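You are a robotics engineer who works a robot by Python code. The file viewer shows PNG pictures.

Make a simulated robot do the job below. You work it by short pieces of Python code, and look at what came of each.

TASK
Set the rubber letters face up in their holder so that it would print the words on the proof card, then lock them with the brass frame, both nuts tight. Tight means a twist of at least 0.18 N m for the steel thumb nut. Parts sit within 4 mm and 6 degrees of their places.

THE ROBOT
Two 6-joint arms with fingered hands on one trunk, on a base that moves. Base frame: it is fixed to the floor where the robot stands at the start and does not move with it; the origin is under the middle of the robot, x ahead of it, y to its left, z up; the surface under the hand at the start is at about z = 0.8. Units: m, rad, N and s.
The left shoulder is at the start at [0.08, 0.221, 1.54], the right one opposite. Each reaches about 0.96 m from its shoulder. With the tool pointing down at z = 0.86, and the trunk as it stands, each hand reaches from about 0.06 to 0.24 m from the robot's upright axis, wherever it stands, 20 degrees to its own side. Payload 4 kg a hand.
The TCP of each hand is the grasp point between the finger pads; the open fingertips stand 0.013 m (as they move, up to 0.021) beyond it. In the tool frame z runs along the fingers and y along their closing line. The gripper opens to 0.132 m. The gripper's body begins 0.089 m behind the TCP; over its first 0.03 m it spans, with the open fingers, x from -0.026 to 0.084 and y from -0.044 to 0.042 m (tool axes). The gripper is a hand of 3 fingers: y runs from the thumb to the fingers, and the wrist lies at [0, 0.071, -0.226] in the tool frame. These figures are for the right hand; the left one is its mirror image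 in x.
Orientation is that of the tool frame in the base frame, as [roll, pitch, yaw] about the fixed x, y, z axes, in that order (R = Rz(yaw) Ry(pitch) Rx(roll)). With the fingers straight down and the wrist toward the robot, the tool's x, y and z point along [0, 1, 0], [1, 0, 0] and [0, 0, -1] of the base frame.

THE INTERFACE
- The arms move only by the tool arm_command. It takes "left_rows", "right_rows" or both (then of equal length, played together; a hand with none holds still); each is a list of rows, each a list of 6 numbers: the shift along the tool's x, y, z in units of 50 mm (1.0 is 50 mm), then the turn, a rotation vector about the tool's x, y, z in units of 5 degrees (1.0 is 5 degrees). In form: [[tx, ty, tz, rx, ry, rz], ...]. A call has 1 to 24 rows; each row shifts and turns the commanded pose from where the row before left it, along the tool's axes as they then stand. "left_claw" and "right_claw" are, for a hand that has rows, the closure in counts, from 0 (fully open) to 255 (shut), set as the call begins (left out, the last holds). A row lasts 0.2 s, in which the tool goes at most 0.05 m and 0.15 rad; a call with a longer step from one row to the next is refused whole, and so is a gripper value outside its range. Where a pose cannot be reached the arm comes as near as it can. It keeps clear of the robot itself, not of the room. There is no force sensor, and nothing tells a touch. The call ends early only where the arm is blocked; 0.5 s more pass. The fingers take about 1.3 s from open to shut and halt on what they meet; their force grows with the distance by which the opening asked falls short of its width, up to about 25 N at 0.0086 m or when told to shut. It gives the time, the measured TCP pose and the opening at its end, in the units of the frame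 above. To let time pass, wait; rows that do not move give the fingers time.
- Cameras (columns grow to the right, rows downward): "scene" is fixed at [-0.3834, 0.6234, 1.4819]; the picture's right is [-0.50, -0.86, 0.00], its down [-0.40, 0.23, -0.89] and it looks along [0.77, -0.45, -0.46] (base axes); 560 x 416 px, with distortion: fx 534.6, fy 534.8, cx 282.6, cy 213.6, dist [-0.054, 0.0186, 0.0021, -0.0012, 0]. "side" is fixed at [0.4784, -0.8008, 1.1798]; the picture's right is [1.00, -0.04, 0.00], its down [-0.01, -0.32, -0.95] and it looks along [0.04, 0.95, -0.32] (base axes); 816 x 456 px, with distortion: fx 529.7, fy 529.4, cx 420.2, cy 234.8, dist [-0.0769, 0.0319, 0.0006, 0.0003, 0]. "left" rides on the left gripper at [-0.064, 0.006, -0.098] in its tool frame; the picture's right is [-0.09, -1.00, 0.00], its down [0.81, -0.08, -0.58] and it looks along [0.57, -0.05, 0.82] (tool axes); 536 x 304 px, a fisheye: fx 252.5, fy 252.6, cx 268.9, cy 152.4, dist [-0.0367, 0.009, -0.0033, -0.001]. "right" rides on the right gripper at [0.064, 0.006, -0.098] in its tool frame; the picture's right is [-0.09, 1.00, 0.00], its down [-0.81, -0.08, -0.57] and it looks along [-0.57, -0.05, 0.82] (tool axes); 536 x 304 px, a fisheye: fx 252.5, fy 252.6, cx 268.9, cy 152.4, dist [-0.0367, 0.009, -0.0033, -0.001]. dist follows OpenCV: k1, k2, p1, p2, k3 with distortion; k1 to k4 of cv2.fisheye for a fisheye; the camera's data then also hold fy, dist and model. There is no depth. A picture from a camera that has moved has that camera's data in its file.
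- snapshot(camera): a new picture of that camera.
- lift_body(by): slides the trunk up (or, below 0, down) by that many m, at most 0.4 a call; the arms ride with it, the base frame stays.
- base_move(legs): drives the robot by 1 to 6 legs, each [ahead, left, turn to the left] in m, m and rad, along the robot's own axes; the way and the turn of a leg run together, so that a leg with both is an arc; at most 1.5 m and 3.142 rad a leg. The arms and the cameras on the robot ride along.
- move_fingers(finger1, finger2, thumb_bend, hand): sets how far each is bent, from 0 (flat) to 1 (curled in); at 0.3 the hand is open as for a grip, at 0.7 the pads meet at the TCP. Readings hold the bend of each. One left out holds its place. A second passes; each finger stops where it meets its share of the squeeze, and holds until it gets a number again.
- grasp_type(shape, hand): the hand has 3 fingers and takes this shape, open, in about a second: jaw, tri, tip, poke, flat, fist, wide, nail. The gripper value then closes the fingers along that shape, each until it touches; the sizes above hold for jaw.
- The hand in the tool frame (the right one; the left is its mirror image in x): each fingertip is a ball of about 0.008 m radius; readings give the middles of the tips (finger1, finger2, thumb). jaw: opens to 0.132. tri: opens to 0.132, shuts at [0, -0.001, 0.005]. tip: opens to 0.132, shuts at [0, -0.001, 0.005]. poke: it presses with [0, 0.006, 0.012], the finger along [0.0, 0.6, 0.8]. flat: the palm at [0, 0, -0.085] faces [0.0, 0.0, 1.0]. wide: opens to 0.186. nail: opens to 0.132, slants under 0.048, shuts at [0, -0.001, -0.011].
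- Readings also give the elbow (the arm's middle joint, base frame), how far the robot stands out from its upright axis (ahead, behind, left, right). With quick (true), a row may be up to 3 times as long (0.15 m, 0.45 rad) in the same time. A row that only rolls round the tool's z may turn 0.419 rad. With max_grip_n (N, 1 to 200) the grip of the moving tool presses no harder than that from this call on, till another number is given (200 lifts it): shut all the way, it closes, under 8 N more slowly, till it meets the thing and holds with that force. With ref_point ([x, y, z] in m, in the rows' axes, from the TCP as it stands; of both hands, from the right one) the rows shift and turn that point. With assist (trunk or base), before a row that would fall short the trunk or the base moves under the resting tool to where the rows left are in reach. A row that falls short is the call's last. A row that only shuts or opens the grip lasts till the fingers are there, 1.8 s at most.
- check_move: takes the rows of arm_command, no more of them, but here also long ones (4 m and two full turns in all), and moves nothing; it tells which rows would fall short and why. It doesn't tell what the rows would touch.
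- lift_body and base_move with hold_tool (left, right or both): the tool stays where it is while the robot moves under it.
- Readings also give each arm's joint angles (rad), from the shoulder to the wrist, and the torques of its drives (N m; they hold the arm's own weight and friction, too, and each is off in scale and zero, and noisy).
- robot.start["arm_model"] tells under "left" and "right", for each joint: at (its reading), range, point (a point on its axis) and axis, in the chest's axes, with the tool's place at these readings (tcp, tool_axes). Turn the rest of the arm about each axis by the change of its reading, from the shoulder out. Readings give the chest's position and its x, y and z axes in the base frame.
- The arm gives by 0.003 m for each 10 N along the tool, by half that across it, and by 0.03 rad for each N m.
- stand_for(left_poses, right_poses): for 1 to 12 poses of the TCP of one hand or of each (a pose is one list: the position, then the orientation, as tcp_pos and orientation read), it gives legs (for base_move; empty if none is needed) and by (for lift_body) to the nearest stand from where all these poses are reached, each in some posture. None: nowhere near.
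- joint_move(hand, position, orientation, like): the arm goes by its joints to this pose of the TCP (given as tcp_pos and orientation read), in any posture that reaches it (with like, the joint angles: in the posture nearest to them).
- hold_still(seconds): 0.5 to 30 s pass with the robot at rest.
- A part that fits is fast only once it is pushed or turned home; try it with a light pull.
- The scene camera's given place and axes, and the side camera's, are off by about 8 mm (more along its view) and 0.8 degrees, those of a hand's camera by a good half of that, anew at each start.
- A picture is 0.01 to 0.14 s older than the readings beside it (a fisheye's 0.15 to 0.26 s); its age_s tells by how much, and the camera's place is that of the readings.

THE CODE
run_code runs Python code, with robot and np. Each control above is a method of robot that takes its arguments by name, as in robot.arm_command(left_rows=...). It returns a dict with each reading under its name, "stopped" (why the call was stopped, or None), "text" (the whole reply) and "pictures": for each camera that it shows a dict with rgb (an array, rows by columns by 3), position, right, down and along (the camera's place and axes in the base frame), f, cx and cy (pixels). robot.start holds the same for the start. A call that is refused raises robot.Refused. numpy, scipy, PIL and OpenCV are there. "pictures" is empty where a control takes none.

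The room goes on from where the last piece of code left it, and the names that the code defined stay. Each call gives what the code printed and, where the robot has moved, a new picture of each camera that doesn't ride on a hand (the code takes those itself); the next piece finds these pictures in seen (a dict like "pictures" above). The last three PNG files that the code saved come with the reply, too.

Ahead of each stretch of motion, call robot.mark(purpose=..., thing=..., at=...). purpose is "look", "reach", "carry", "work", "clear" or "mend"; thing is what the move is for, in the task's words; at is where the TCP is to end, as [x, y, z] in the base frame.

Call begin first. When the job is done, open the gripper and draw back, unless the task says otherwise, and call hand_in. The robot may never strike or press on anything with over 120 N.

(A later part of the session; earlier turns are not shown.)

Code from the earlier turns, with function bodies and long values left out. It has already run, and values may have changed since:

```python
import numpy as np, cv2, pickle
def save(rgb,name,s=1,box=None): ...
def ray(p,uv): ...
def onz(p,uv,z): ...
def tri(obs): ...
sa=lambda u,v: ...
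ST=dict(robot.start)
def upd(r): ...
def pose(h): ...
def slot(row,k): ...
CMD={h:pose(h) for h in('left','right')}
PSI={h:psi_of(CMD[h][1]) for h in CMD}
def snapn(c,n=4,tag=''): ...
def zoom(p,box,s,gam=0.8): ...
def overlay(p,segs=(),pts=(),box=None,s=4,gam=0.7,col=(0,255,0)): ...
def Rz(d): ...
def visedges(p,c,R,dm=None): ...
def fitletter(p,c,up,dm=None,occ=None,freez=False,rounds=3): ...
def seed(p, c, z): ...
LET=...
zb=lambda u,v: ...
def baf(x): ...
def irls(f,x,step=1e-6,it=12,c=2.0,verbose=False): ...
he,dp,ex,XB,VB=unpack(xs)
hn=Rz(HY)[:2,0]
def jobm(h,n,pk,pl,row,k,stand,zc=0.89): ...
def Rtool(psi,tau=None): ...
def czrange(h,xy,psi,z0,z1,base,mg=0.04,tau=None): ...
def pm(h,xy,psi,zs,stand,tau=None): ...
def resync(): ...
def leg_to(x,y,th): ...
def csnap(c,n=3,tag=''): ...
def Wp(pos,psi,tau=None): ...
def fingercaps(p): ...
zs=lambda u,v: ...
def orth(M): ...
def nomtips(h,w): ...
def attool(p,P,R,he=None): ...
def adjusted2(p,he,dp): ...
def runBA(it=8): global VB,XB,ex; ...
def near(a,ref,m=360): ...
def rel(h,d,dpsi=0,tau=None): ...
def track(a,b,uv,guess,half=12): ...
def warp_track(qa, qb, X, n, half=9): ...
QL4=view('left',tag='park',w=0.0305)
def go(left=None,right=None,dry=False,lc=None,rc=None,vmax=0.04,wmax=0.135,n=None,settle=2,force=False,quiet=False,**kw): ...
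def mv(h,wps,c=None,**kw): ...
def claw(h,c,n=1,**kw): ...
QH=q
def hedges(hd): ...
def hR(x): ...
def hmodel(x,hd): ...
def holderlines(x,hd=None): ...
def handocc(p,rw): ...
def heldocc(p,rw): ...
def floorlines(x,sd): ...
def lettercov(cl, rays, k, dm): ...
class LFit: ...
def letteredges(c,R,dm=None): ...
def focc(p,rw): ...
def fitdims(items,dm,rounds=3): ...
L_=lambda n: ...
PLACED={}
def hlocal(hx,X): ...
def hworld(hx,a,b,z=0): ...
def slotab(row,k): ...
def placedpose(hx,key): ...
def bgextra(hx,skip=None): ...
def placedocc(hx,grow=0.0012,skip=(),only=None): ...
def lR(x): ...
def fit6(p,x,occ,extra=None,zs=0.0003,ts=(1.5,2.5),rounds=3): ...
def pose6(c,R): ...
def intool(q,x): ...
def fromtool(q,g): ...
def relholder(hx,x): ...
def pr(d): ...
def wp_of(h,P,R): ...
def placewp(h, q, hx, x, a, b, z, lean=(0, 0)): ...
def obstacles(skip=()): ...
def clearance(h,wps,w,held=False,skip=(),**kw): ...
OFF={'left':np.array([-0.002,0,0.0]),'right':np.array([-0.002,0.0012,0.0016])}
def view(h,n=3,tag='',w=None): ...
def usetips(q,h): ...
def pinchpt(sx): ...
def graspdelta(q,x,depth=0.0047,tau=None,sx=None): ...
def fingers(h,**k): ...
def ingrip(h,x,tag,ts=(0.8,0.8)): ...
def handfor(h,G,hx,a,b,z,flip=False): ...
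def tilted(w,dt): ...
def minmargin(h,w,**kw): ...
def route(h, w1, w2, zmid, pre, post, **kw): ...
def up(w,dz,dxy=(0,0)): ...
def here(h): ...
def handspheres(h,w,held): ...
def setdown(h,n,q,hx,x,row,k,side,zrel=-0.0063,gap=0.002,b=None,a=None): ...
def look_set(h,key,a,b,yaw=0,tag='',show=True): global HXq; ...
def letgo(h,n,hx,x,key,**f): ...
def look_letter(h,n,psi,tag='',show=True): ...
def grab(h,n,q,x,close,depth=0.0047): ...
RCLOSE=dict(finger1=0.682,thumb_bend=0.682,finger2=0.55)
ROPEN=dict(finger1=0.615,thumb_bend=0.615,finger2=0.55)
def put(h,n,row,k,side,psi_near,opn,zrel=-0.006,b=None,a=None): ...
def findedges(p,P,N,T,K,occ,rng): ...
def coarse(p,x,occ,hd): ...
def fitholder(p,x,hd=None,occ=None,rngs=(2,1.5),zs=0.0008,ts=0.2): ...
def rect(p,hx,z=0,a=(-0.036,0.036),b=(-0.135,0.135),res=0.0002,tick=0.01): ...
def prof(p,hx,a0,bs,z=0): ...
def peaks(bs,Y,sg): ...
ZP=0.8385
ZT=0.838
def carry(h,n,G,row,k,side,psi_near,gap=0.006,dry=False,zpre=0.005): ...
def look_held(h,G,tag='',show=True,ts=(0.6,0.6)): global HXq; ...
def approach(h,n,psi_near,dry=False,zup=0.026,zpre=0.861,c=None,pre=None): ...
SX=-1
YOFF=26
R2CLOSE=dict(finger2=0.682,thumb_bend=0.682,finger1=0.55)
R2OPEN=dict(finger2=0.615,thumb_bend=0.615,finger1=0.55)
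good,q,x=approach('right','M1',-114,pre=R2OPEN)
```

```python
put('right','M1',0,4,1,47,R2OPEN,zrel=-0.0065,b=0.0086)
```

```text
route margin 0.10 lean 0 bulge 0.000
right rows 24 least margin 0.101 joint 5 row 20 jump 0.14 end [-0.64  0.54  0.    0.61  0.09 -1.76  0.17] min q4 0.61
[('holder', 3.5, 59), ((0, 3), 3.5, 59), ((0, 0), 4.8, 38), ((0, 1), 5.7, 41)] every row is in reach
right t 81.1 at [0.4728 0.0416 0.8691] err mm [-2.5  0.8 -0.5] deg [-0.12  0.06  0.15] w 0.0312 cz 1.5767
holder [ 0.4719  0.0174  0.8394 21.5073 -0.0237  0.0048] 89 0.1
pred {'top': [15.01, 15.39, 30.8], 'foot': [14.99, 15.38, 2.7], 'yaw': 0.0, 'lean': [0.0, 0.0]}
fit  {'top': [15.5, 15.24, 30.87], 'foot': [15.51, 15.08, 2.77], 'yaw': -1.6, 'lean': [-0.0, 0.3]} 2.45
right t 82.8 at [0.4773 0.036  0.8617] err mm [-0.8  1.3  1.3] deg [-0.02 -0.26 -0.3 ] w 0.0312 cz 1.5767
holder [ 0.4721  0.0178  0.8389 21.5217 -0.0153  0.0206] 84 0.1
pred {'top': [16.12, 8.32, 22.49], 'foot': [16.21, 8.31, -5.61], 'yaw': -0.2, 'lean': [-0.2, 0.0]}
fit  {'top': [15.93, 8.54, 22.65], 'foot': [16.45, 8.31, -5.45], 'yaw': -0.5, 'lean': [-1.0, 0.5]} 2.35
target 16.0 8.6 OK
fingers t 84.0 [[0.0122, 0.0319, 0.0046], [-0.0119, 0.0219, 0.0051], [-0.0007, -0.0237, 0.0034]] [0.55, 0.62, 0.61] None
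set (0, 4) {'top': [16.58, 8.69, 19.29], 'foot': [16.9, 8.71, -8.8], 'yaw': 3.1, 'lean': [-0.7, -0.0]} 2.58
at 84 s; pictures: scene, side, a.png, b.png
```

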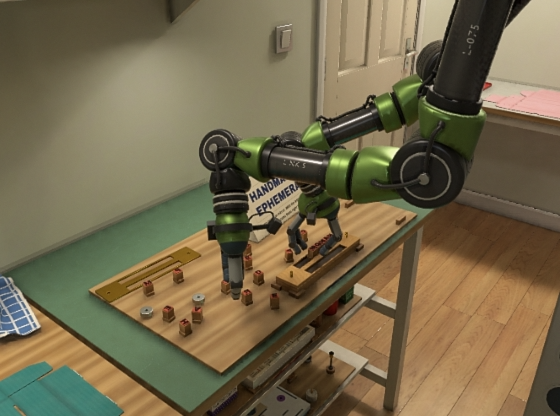

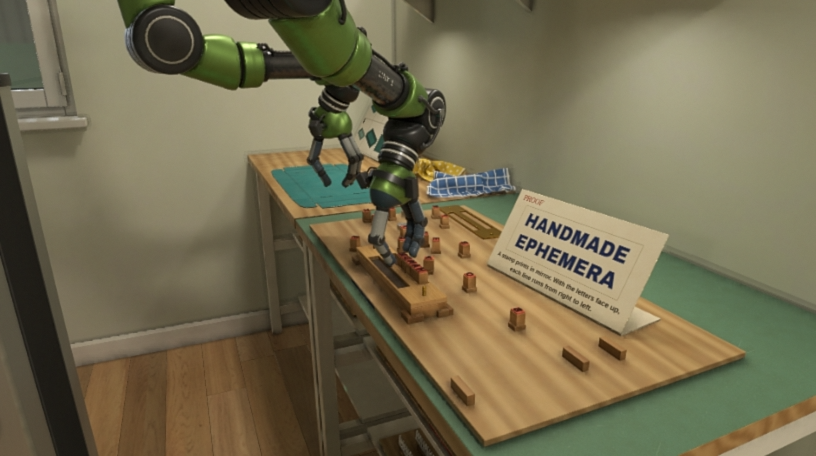

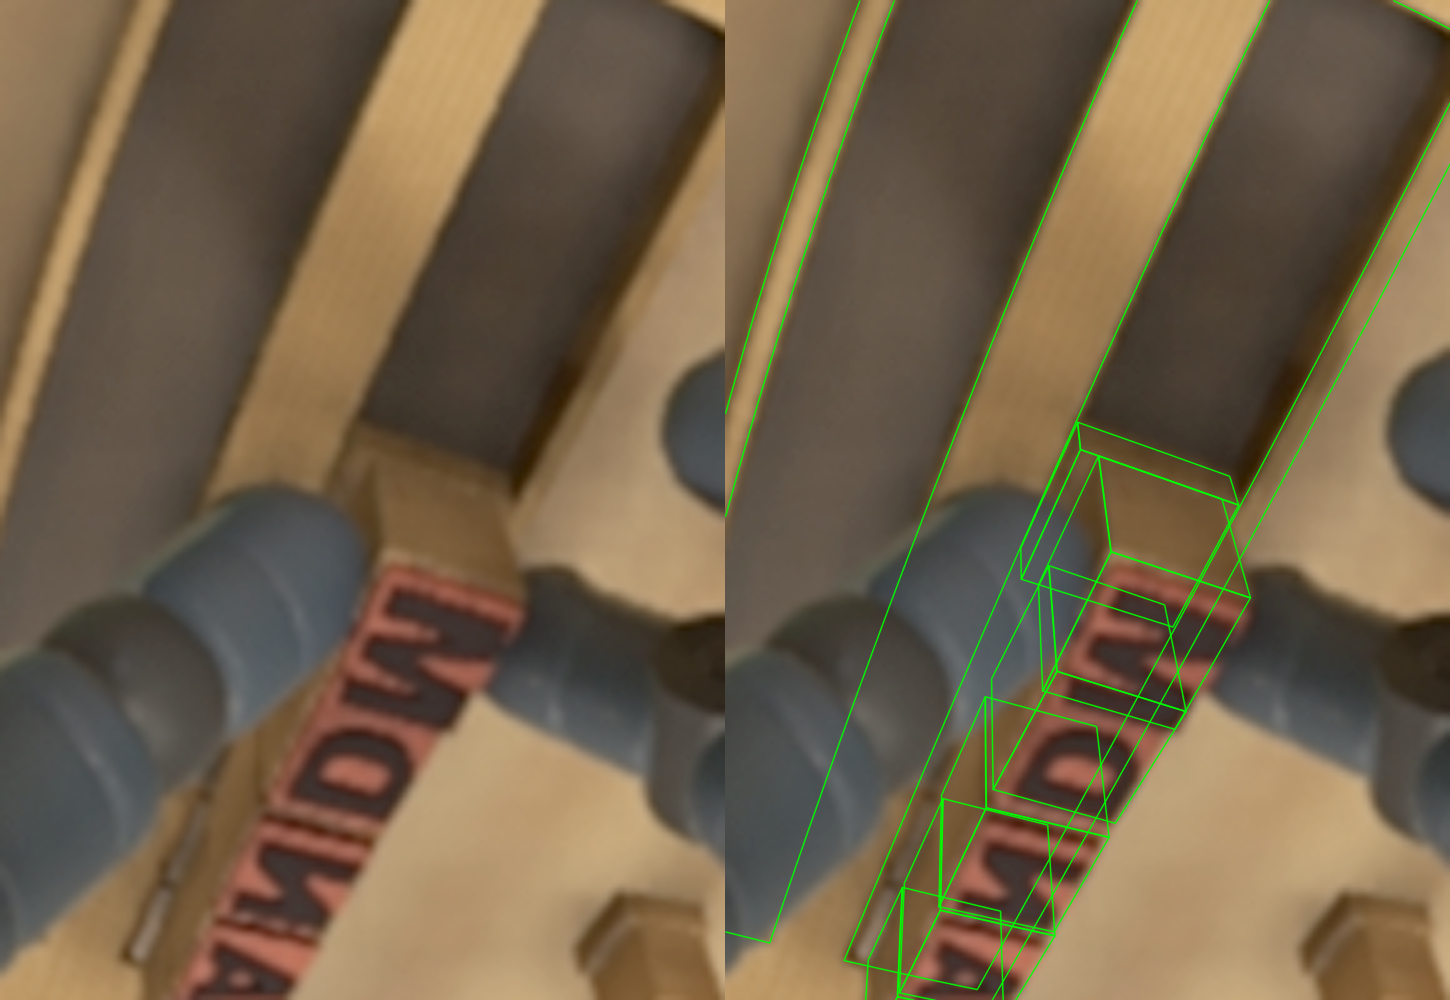

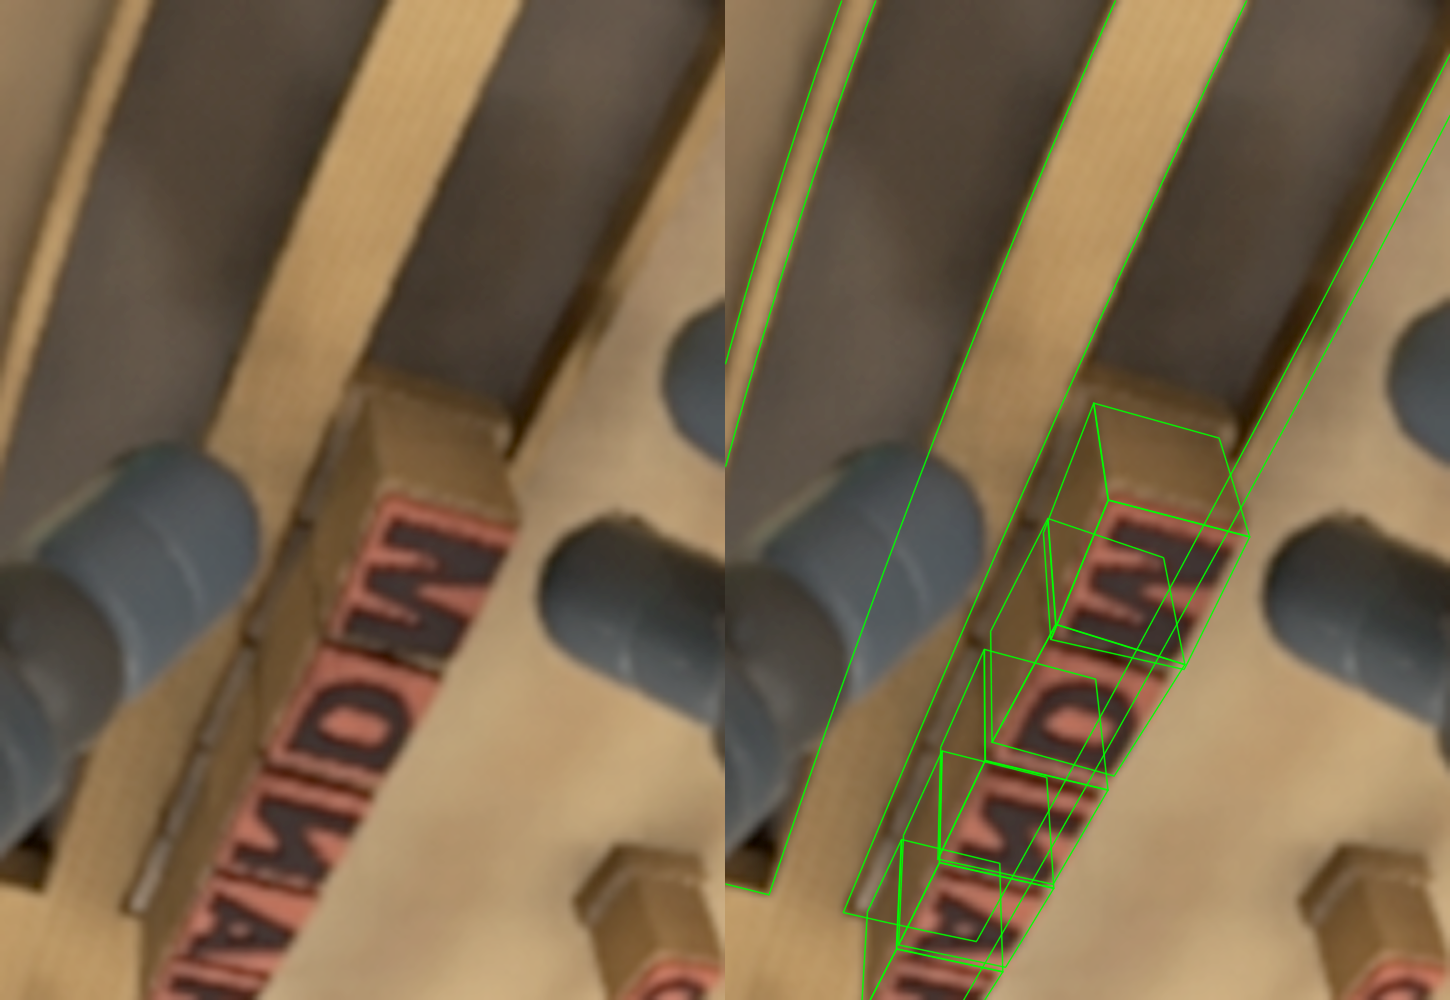

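```python
PLACED[0,3]=(0.0165,-0.0086,-1); PLACED[0,4]=(0.0165,0.0094,0)
VL={k:attool(VB[k],VB[k]['tcp']+[0,0,0.0011],VB[k]['R']) for k in('PL1','PL2','QL3')}
fx=np.array([0.65,0.375,0.8135,18.0])
save(np.vstack([rect(VL[k],fx,0,(-0.05,0.05),(-0.15,0.15)) for k in VL]),'a.png')
for n,obs in dict(n1=[('PL1',zb(641,411)),('QL3',zb(814,480))],n2=[('PL1',zb(864,523)),('QL3',zb(912,596))]).items():
    o=[(VL[v],np.array(uv)) for v,uv in obs]+[(attool(VB['S'],0,0) if 0 else VB['S'],np.array(sa(514,667) if n=='n1' else sa(306,720)))]
    print(n,*tri(o))
```

```text
n1 [0.48596242 0.31368828 0.82235119] [array([ 0.2, -0. ]), array([-0.1, -0.1]), array([ 0. , -0.1])]
n2 [0.49673702 0.42205965 0.82157663] [array([-0. , -0.4]), array([-0.1,  0.4]), array([0., 0.])]
at 84 s; pictures: a.png
```

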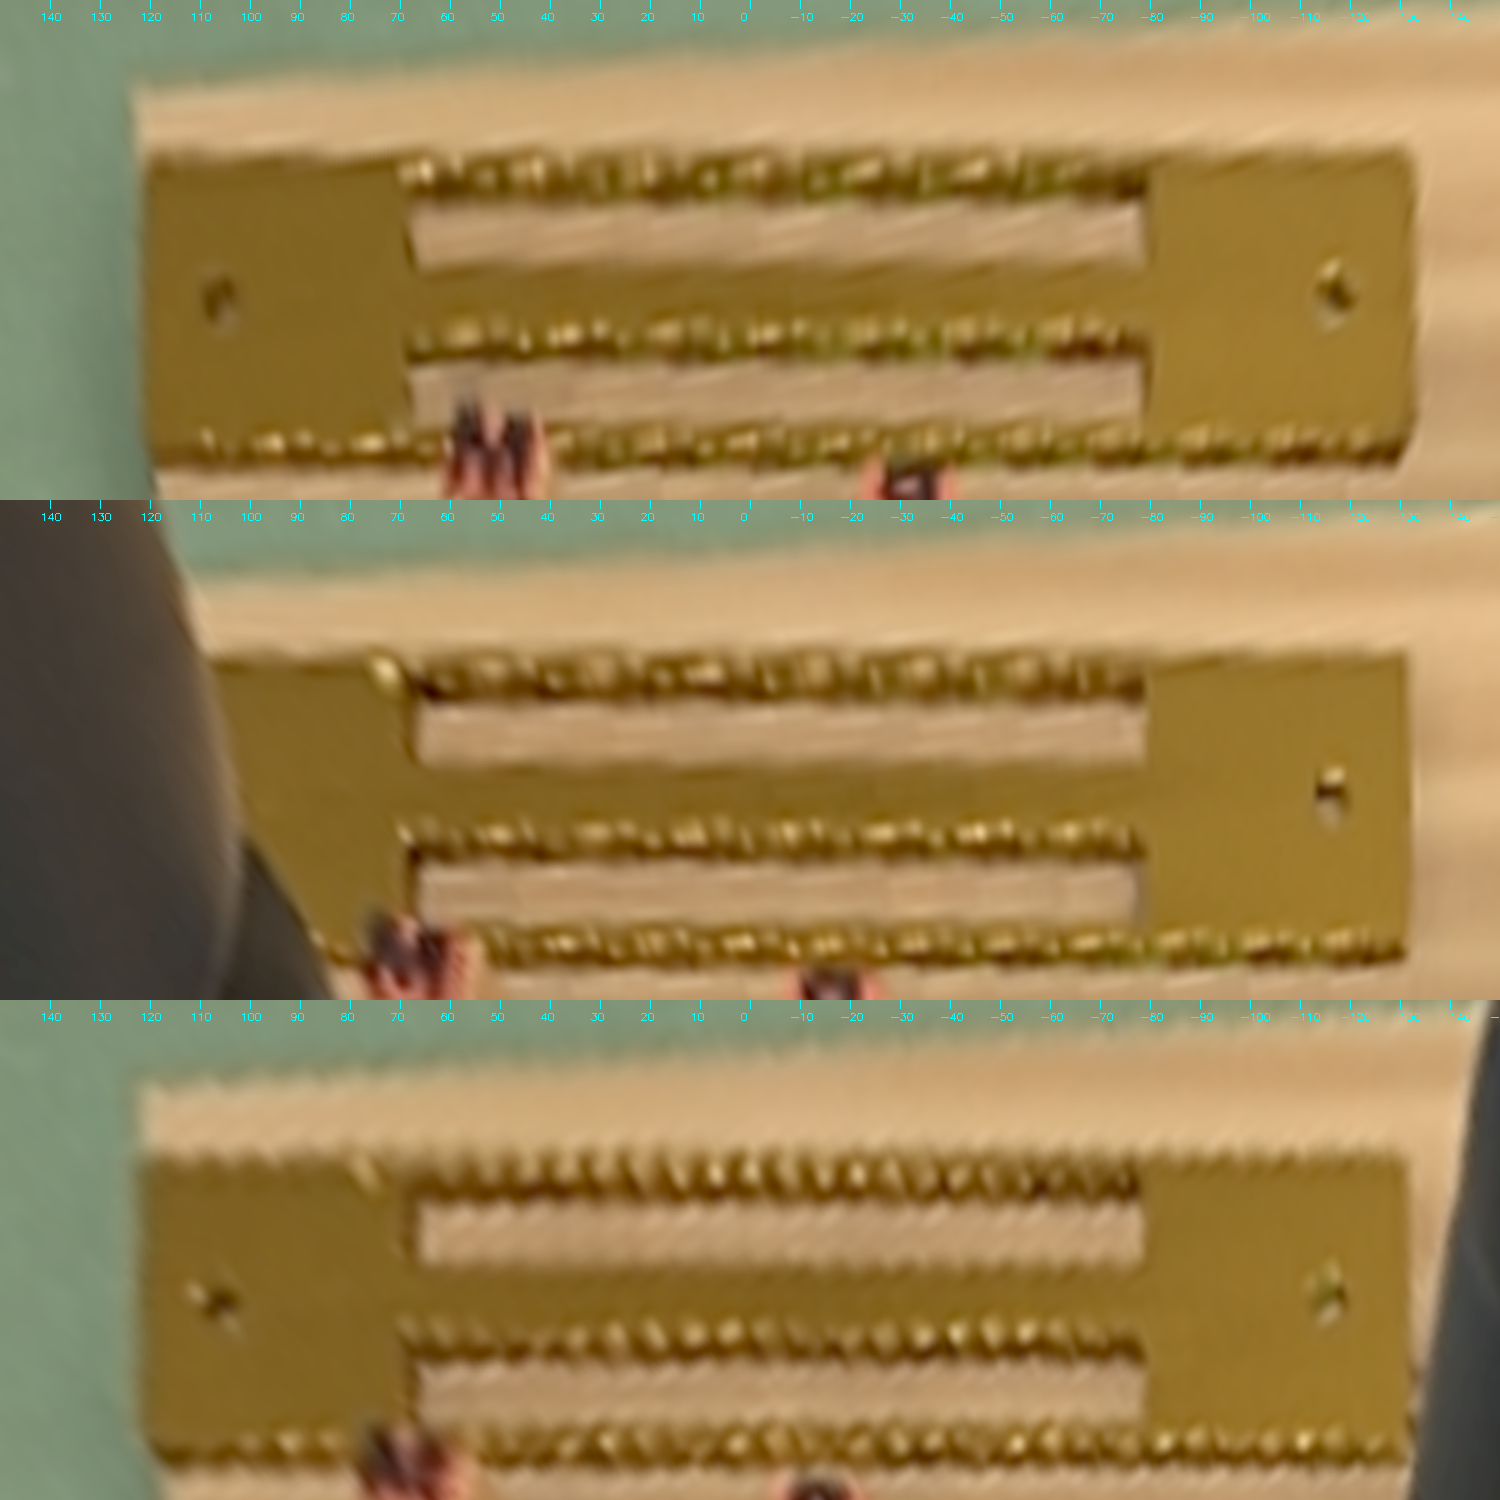

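```python
NUTS={'n1':(0.486,0.3137),'n2':(0.4967,0.422)}
for n,u in dict(X1=185,D2=197,X2=20).items():
    x_,e,L=fitletter(QL4,seed(QL4,LET[n],ZP),u,occ=focc); print(n,x_.round(4),e,LET[n])
    if n!='X2': LET[n]=(x_[0]+0.001,x_[1],x_[3])
def jm(n,sx,base,stand,row,k):
    u=LET[n][2]; pl=base-sx*26; best=(-9,0)
    for uu in([u,u+180] if n[0]=='H' else [u]):
        pk=uu-21.4+pl
        ok=[]
        sh=np.array(stand[:2])+Rz(stand[2])[:2,:2]@[0.076,0.218]; az=np.degrees(np.arctan2(LET[n][1]-sh[1],LET[n][0]-sh[0]))
        pk=near(pk,az); m=pm('left',LET[n][:2],pk,(0.838,0.868),stand)
        best=max(best,(round(m,2),round(pk)))
    return best
Lrow1=['A1','A2','R','E1','E2','E3','X1','M2','H2','P']; Lrow0=['A1','A2','D2','E1','E2','E3','X1']
for st in[(0,0,0,1.58),(0,0,0,1.55),(0,0.05,0,1.56),(0.02,0.02,-8,1.57),(-0.02,0.1,0,1.55),(0,0.08,10,1.55),(0,0.04,10,1.57)]:
    print(st)
    print('  place row1 sx+1',[round(float(pm('left',slot(1,k),-4.6,(0.86,0.895),st)),2) for k in(0,7)],'sx-1',[round(float(pm('left',slot(1,k),47.4,(0.86,0.895),st)),2) for k in(0,7)],
          'row0 sx+1',[round(float(pm('left',slot(0,k),-184.6,(0.86,0.895),st)),2) for k in(5,7)],'sx-1',[round(float(pm('left',slot(0,k),-132.6,(0.86,0.895),st)),2) for k in(5,7)])
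    for sx in(1,-1): print('  row1',sx,' '.join('%s %.2f/%d'%(n,*jm(n,sx,21.4,st,1,0)) for n in Lrow1))
    for sx in(1,-1): print('  row0',sx,' '.join('%s %.2f/%d'%(n,*jm(n,sx,-158.6,st,0,0)) for n in Lrow0))
```

```text
X1 [  0.5484   0.1666   0.8385 177.9664] 3.4793841119316573 (np.float64(0.5481793092142212), np.float64(0.16624176135327443), 185)
D2 [  0.4834   0.1724   0.8385 196.6562] 3.2646407611472132 (0.483, 0.173, 196)
X2 [ 0.6003  0.1427  0.8385 22.8736] 3.286207663408228 (np.float64(0.600206539334699), np.float64(0.14266662982268155), 20)
(0, 0, 0, 1.58)
  place row1 sx+1 [0.02, 0.01] sx-1 [0.21, 0.3] row0 sx+1 [0.34, 0.26] sx-1 [0.39, 0.44]
  row1 1 A1 0.22/-125 A2 0.43/112 R 0.09/-21 E1 0.56/134 E2 0.37/159 E3 0.15/5 X1 0.32/152 M2 -9.00/0 H2 0.49/-98 P -9.00/0
  row1 -1 A1 -9.00/0 A2 0.49/164 R 0.11/31 E1 0.22/-174 E2 0.36/-149 E3 0.19/57 X1 0.31/-156 M2 -9.00/41 H2 0.47/134 P -9.00/39
  row0 1 A1 0.09/55 A2 0.42/-68 D2 0.12/-9 E1 0.13/-46 E2 0.04/-21 E3 0.37/185 X1 -9.00/0
  row0 -1 A1 0.26/107 A2 0.14/-16 D2 0.25/43 E1 0.04/6 E2 0.08/31 E3 0.42/-123 X1 -9.00/24
(0, 0, 0, 1.55)
  place row1 sx+1 [0.08, -0.08] sx-1 [0.3, 0.22] row0 sx+1 [0.31, 0.23] sx-1 [0.46, 0.5]
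  row1 1 A1 0.31/-125 A2 0.48/112 R -0.01/-21 E1 0.62/134 E2 0.35/159 E3 0.04/5 X1 0.39/152 M2 -9.00/0 H2 0.55/-98 P -9.00/0
  row1 -1 A1 0.17/-73 A2 0.56/164 R 0.02/31 E1 0.20/-174 E2 0.43/-149 E3 0.09/57 X1 0.38/-156 M2 -9.00/41 H2 0.53/134 P -9.00/39
  row0 1 A1 0.22/55 A2 0.42/-68 D2 0.01/-9 E1 0.05/-46 E2 0.10/-21 E3 0.34/185 X1 0.09/-28
  row0 -1 A1 0.35/107 A2 0.05/-16 D2 0.16/43 E1 -0.05/6 E2 0.14/31 E3 0.49/-123 X1 0.11/24
(0, 0.05, 0, 1.56)
  place row1 sx+1 [-9.0, -0.01] sx-1 [0.19, 0.32] row0 sx+1 [0.45, 0.39] sx-1 [0.38, 0.44]
  row1 1 A1 0.21/-125 A2 0.51/112 R 0.00/-21 E1 0.60/134 E2 0.20/159 E3 0.04/5 X1 0.28/152 M2 -9.00/0 H2 0.54/-98 P -9.00/0
  row1 -1 A1 -9.00/0 A2 0.56/164 R 0.08/31 E1 0.43/-174 E2 0.39/-149 E3 0.13/57 X1 0.34/-156 M2 -9.00/41 H2 0.54/134 P -9.00/39
  row0 1 A1 0.13/55 A2 0.38/-68 D2 0.05/-9 E1 0.04/-46 E2 0.13/-21 E3 0.19/185 X1 -9.00/0
  row0 -1 A1 0.29/107 A2 0.04/-16 D2 0.24/43 E1 0.00/6 E2 0.17/31 E3 0.49/-123 X1 -0.02/24
(0.02, 0.02, -8, 1.57)
  place row1 sx+1 [0.1, -0.03] sx-1 [0.35, 0.29] row0 sx+1 [0.42, 0.34] sx-1 [0.48, 0.53]
  row1 1 A1 0.36/-125 A2 0.50/112 R 0.03/-21 E1 0.63/134 E2 0.34/159 E3 0.06/5 X1 0.39/152 M2 0.01/-11 H2 0.57/-98 P 0.05/-13
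  row1 -1 A1 0.25/-73 A2 0.58/164 R 0.06/31 E1 0.31/-174 E2 0.47/-149 E3 0.10/57 X1 0.43/-156 M2 -9.00/41 H2 0.55/134 P 0.06/39
  row0 1 A1 0.30/55 A2 0.47/-68 D2 0.02/-9 E1 0.09/-46 E2 0.09/-21 E3 0.42/185 X1 0.13/-28
  row0 -1 A1 0.40/107 A2 0.09/-16 D2 0.19/43 E1 0.01/6 E2 0.14/31 E3 0.52/-123 X1 0.16/24
(-0.02, 0.1, 0, 1.55)
  place row1 sx+1 [-9.0, 0.03] sx-1 [-9.0, 0.37] row0 sx+1 [0.38, 0.44] sx-1 [0.29, 0.36]
  row1 1 A1 0.03/-125 A2 0.52/112 R -0.02/-21 E1 0.48/134 E2 0.05/159 E3 0.01/5 X1 0.15/152 M2 -9.00/0 H2 0.54/-98 P -9.00/0
  row1 -1 A1 -9.00/0 A2 0.36/164 R 0.11/31 E1 0.56/-174 E2 0.34/-149 E3 0.15/57 X1 0.27/-156 M2 -9.00/41 H2 0.56/134 P -9.00/39
  row0 1 A1 -9.00/55 A2 0.29/-68 D2 0.08/-9 E1 -0.00/-46 E2 -9.00/0 E3 -0.02/185 X1 -9.00/0
  row0 -1 A1 0.20/107 A2 -0.01/-16 D2 0.27/43 E1 0.01/6 E2 0.09/31 E3 0.49/-123 X1 -9.00/24
(0, 0.08, 10, 1.55)
  place row1 sx+1 [-9.0, 0.04] sx-1 [-9.0, 0.33] row0 sx+1 [0.36, 0.42] sx-1 [0.26, 0.34]
  row1 1 A1 -9.00/0 A2 0.48/112 R 0.00/-21 E1 0.53/134 E2 0.10/159 E3 0.04/5 X1 0.20/152 M2 -9.00/0 H2 0.52/-98 P -9.00/0
  row1 -1 A1 -9.00/0 A2 0.38/164 R 0.12/31 E1 0.50/-174 E2 0.31/-149 E3 0.17/57 X1 0.23/-156 M2 -9.00/41 H2 0.53/134 P -9.00/39
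  row0 1 A1 -9.00/55 A2 0.31/-68 D2 0.12/-9 E1 0.02/-46 E2 -9.00/0 E3 0.01/185 X1 -9.00/0
  row0 -1 A1 0.14/107 A2 0.01/-16 D2 0.22/43 E1 0.01/6 E2 -9.00/31 E3 0.45/-123 X1 -9.00/24
(0, 0.04, 10, 1.57)
  place row1 sx+1 [-9.0, 0.07] sx-1 [-9.0, 0.32] row0 sx+1 [0.36, 0.35] sx-1 [0.27, 0.34]
  row1 1 A1 -9.00/0 A2 0.42/112 R 0.07/-21 E1 0.53/134 E2 0.24/159 E3 0.14/5 X1 0.22/152 M2 -9.00/0 H2 0.47/-98 P -9.00/0
  row1 -1 A1 -9.00/0 A2 0.48/164 R 0.14/31 E1 0.39/-174 E2 0.27/-149 E3 0.21/57 X1 0.20/-156 M2 -9.00/41 H2 0.47/134 P -9.00/39
  row0 1 A1 -9.00/55 A2 0.38/-68 D2 0.07/-9 E1 0.09/-46 E2 -9.00/0 E3 0.15/185 X1 -9.00/0
  row0 -1 A1 0.11/107 A2 0.10/-16 D2 0.17/43 E1 0.05/6 E2 -9.00/31 E3 0.40/-123 X1 -9.00/24
at 84 s; pictures: none, as the robot has not moved
```

```python
S0=VB['S']; D0=VB['D']
save(zoom(S0,(200,200,470,416),5,0.6),'a.png'); save(zoom(D0,(240,200,520,456),4,0.6),'b.png')
q13=VB['Q13']
for z in(0.15,0.2,0.25,0.3):
    print(z,[(Rz(-21.26)@(onz(q13,zb(*uv),z)-[0.0772,-0.1825,0]))[:2].round(3) for uv in[(188,2),(215,19),(300,22),(390,29),(450,20),(478,8)]],
      [(Rz(-21.26)@(onz(QH,zb(*uv),z)-[0.0772,-0.1825,0]))[:2].round(3) for uv in[(145,100),(220,2),(270,348),(410,315)]])
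```

```text
0.15 [array([-0.261, -0.224]), array([-0.203, -0.249]), array([-0.054, -0.25 ]), array([ 0.08 , -0.249]), array([ 0.156, -0.228]), array([ 0.188, -0.208])] [array([-0.311,  0.183]), array([-0.125,  0.256]), array([-0.239, -0.266]), array([ 0.026, -0.273])]
0.2 [array([-0.22, -0.22]), array([-0.165, -0.244]), array([-0.026, -0.244]), array([ 0.1  , -0.243]), array([ 0.172, -0.224]), array([ 0.201, -0.205])] [array([-0.264,  0.175]), array([-0.09 ,  0.243]), array([-0.197, -0.246]), array([ 0.052, -0.253])]
0.25 [array([-0.179, -0.216]), array([-0.127, -0.238]), array([ 0.003, -0.238]), array([ 0.121, -0.237]), array([ 0.188, -0.219]), array([ 0.215, -0.202])] [array([-0.218,  0.167]), array([-0.055,  0.231]), array([-0.155, -0.227]), array([ 0.078, -0.233])]
0.3 [array([-0.138, -0.212]), array([-0.09 , -0.232]), array([ 0.031, -0.232]), array([ 0.141, -0.232]), array([ 0.203, -0.215]), array([ 0.229, -0.199])] [array([-0.171,  0.159]), array([-0.019,  0.218]), array([-0.112, -0.207]), array([ 0.104, -0.213])]
at 84 s; pictures: a.png, b.png
```

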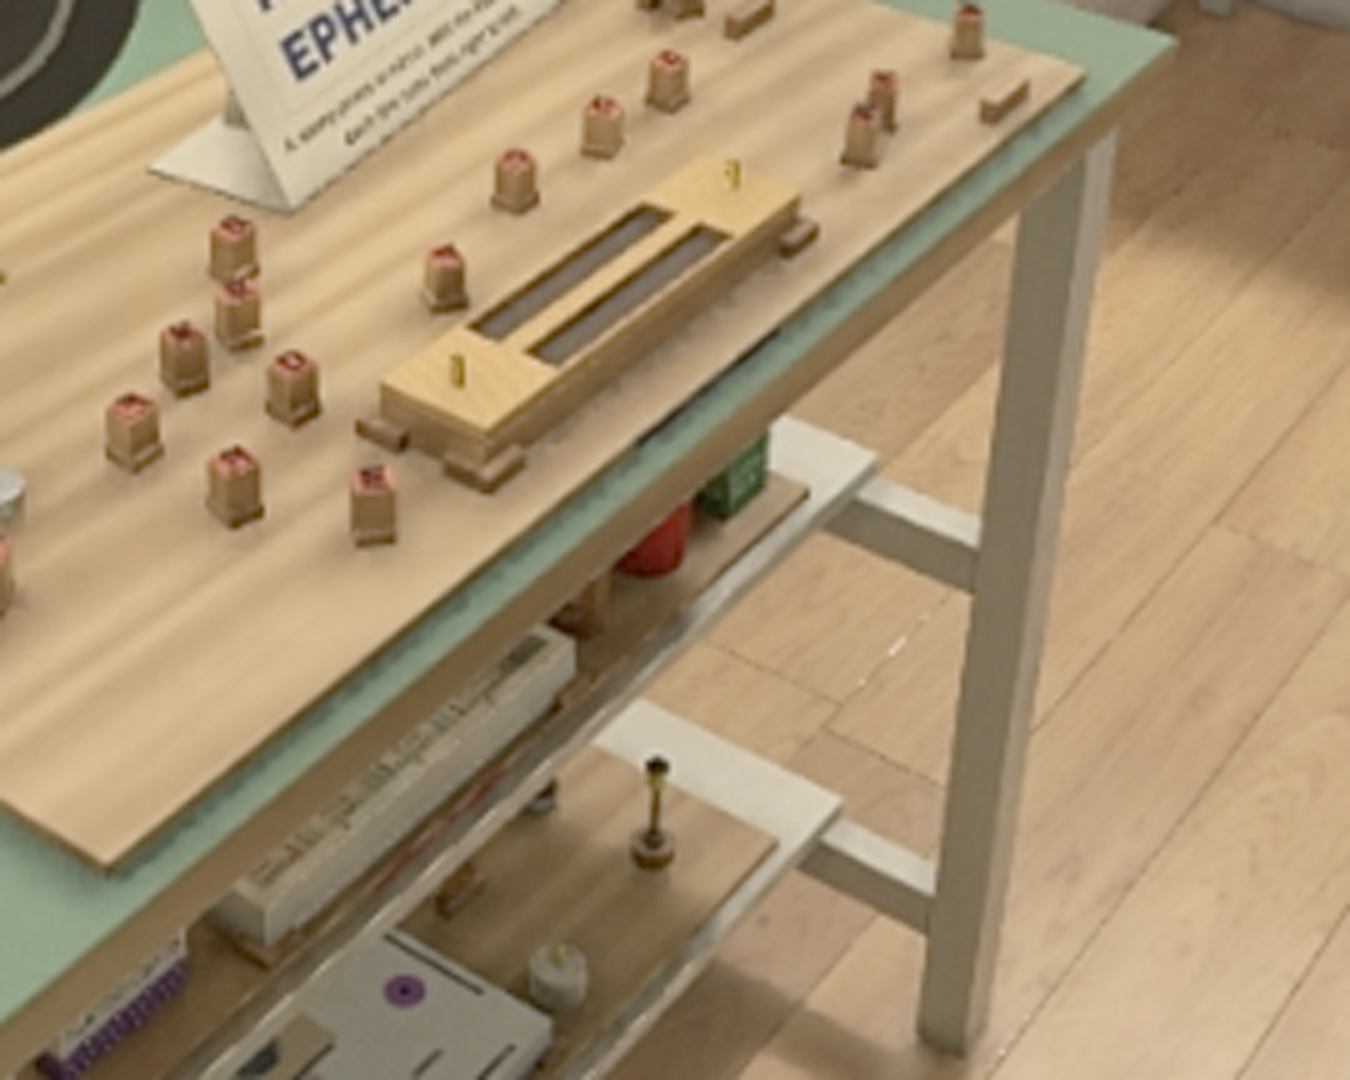

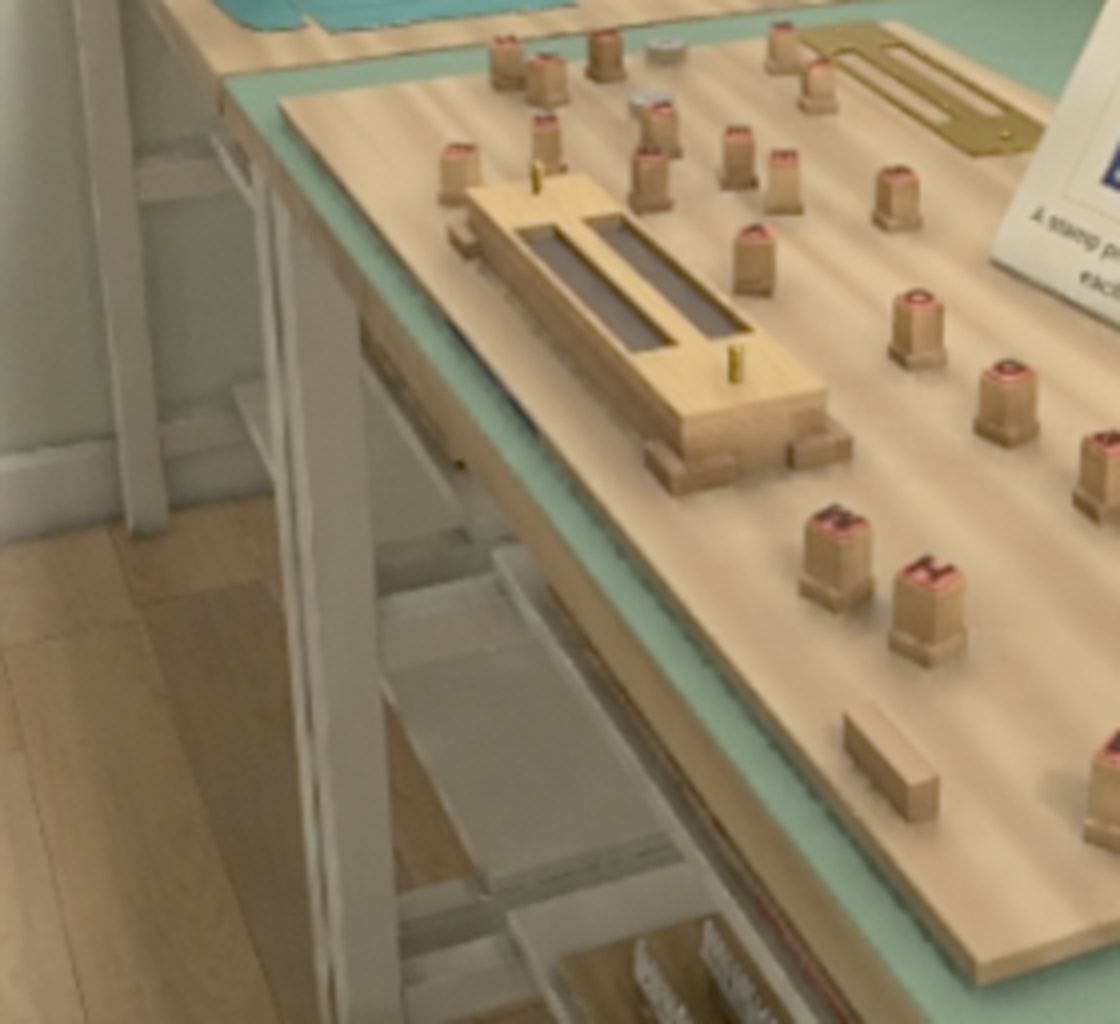

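```python
res=[]
for bx in(0.0,0.02,0.04,0.06):
  for by in(-0.02,0.0,0.02,0.04,0.06):
    for cz in(1.55,1.565,1.58):
        st=(bx,by,0,cz)
        m={'pl0':pm('left',slot(1,0),47.4,(0.86,0.897),st),'pl7':pm('left',slot(1,7),47.4,(0.86,0.897),st)}
        for n in['R','E3','P','M2','E1','X1']: m[n]=jm(n,-1,21.4,st,1,0)[0]
        m['D2']=jm('D2',-1,-158.6,st,0,0)[0]; m['E2']=jm('E2',-1,-158.6,st,0,0)[0]
        m['A']=max(min(jm('A1',-1,21.4,st,1,0)[0],jm('A2',-1,-158.6,st,0,0)[0]),min(jm('A2',-1,21.4,st,1,0)[0],0)) 
        res.append((min(m.values()),sorted(m.values())[1],st,{k:round(float(v),2) for k,v in m.items()}))
res.sort(key=lambda x:-x[0])
for x in res[:6]: print(x[2],x[3])
res.sort(key=lambda x:-x[1]); print()
for x in res[:4]: print(x[2],x[3])
```

```text
(0.06, 0.06, 0, 1.58) {'pl0': 0.27, 'pl7': 0.39, 'R': 0.14, 'E3': 0.14, 'P': 0.12, 'M2': 0.11, 'E1': 0.61, 'X1': 0.4, 'D2': 0.28, 'E2': 0.2, 'A': 0.08}
(0.06, 0.04, 0, 1.58) {'pl0': 0.3, 'pl7': 0.36, 'R': 0.12, 'E3': 0.13, 'P': 0.11, 'M2': 0.07, 'E1': 0.53, 'X1': 0.41, 'D2': 0.25, 'E2': 0.19, 'A': 0.09}
(0.06, 0.02, 0, 1.565) {'pl0': 0.37, 'pl7': 0.29, 'R': 0.06, 'E3': 0.07, 'P': 0.16, 'M2': 0.12, 'E1': 0.4, 'X1': 0.45, 'D2': 0.19, 'E2': 0.12, 'A': 0.07}
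(0.06, 0.04, 0, 1.565) {'pl0': 0.34, 'pl7': 0.32, 'R': 0.07, 'E3': 0.08, 'P': 0.18, 'M2': 0.15, 'E1': 0.51, 'X1': 0.44, 'D2': 0.21, 'E2': 0.14, 'A': 0.05}
(0.04, 0.04, 0, 1.565) {'pl0': 0.3, 'pl7': 0.31, 'R': 0.08, 'E3': 0.1, 'P': 0.08, 'M2': 0.04, 'E1': 0.46, 'X1': 0.41, 'D2': 0.22, 'E2': 0.16, 'A': 0.05}
(0.06, 0.0, 0, 1.565) {'pl0': 0.39, 'pl7': 0.26, 'R': 0.04, 'E3': 0.07, 'P': 0.14, 'M2': 0.07, 'E1': 0.28, 'X1': 0.46, 'D2': 0.16, 'E2': 0.11, 'A': 0.08}

(0.06, 0.06, 0, 1.58) {'pl0': 0.27, 'pl7': 0.39, 'R': 0.14, 'E3': 0.14, 'P': 0.12, 'M2': 0.11, 'E1': 0.61, 'X1': 0.4, 'D2': 0.28, 'E2': 0.2, 'A': 0.08}
(0.06, 0.04, 0, 1.58) {'pl0': 0.3, 'pl7': 0.36, 'R': 0.12, 'E3': 0.13, 'P': 0.11, 'M2': 0.07, 'E1': 0.53, 'X1': 0.41, 'D2': 0.25, 'E2': 0.19, 'A': 0.09}
(0.04, 0.06, 0, 1.565) {'pl0': 0.27, 'pl7': 0.34, 'R': 0.09, 'E3': 0.11, 'P': 0.1, 'M2': 0.09, 'E1': 0.55, 'X1': 0.4, 'D2': 0.24, 'E2': 0.17, 'A': 0.03}
(0.06, 0.06, 0, 1.565) {'pl0': 0.31, 'pl7': 0.35, 'R': 0.09, 'E3': 0.09, 'P': 0.18, 'M2': 0.16, 'E1': 0.6, 'X1': 0.43, 'D2': 0.23, 'E2': 0.15, 'A': 0.03}
at 84 s; pictures: none, as the robot has not moved
```

```python
for uv in[(315,350),(336,350)]:
    v=ray(D0,uv); t=(0.385-D0['position'][:2]@hn)/(v[:2]@hn); print('leg',(D0['position']+v*t).round(3))
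park=np.r_[np.array([0.077,-0.182])+Rz(21.3)[:2,:2]@[0.25,-0.40],0.96]
w=route('right',up(here('right'),0.03),Wp(park,75),0.91,[],[])
print(clearance('right',w,0.03)); t=mv('right',w,dry=True); print(t)
if 'fall short' not in t:
    robot.mark(purpose='clear',thing='right hand away from the holder',at=park.round(3).tolist())
    mv('right',w,settle=0)
    robot.mark(purpose='reach',thing='rubber letters left of the holder',at=[0.43,0.34,0.861])
    lg=leg_to(0.058,0.055,0); print(lg)
    r=upd(robot.base_move(legs=[lg])); print(r['stopped'],ST['time_s'],ST['robot x, y, heading'],ST['left_tcp_pos'],ST['left_orientation'],ST['chest position']); resync()
    OFF={h:np.zeros(3) for h in OFF}
```

```text
leg [0.257 0.399 0.457]
leg [0.34  0.187 0.584]
route margin 0.07 lean 16 bulge 0.000
[((0, 4), 5.8, 0), ((0, 3), 8.7, 0), ('holder', 11.6, 0), ((0, 2), 18.2, 0)]
right rows 15 least margin 0.075 joint 5 row 2 jump 0.29 end [ 0.67 -0.37  0.    1.99 -0.56 -1.6  -1.63] min q4 0.82
every row is in reach
right t 87.7 at [ 0.454  -0.4622  0.9601] err mm [-1.2  1.7  0.1] deg [-0.11  0.15  0.24] w 0.0431 cz 1.5772
[0.025157282814299874, 0.23821378507252408, -0.371]
None 90.0 [0.0557, 0.06, 0.006] [0.4798, 0.3979, 0.9293] [3.051, 0.002, 0.83] [0.0595, 0.0604, 1.5768]
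at 90 s; pictures: scene, side
```

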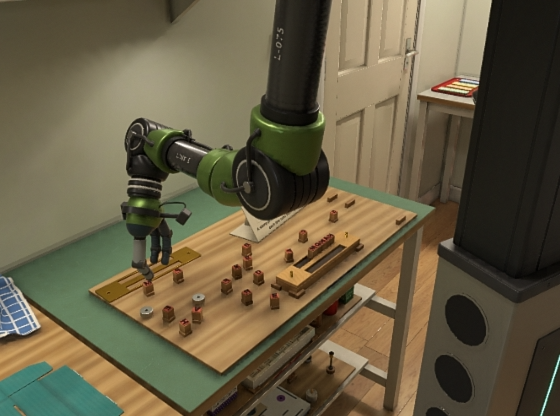

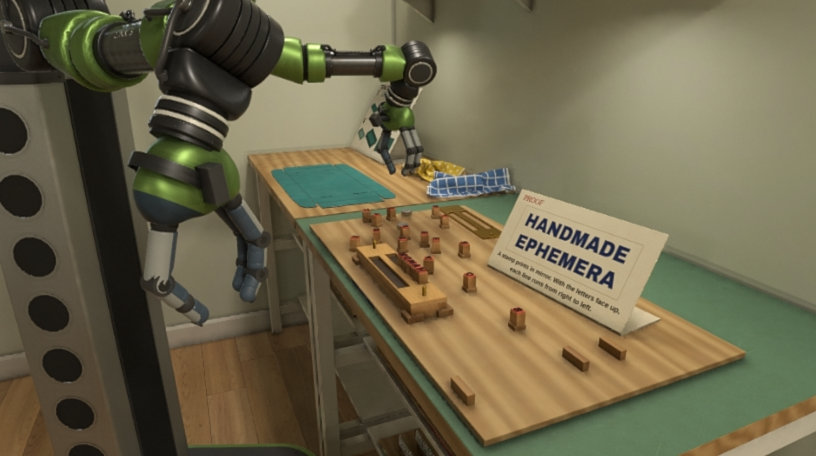

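```python
import inspect
ps=snapn('scene',3); pd=snapn('side',3)
ql=usetips(view('left',3,'look'),'left')
save(ps['rgb'],'a.png',2.5)
save(pd['rgb'],'b.png',1.8)
segs=[V for n,x in LET.items() for V in visedges(ql,np.r_[x[:2],ZP],Rz(x[2]))[:3]]
save(overlay(ql,segs,[],None,2.8,0.8),'c.png')
print(ST['left_fingertips'],ST['left_bend'],pose('left'),CMD['left'],PSI)
```

```text
[[-0.0126, 0.0231, 0.0048], [0.0119, 0.0229, 0.0039], [0.0001, -0.0248, 0.0041]] [0.61, 0.61, 0.61] (array([0.4798, 0.3979, 0.9293]), array([[ 0.67487441,  0.73502744,  0.06541554],
       [ 0.7379299 , -0.67197477, -0.062525  ],
       [-0.002     ,  0.09046861, -0.9958973 ]])) (array([0.4798, 0.3979, 0.9293]), array([[ 0.67487441,  0.73502744,  0.06541554],
       [ 0.7379299 , -0.67197477, -0.062525  ],
       [-0.002     ,  0.09046861, -0.9958973 ]])) {'left': np.float64(-42.43409336476864), 'right': np.float64(54.041589695888945)}
at 90 s; pictures: a.png, b.png, c.png
```

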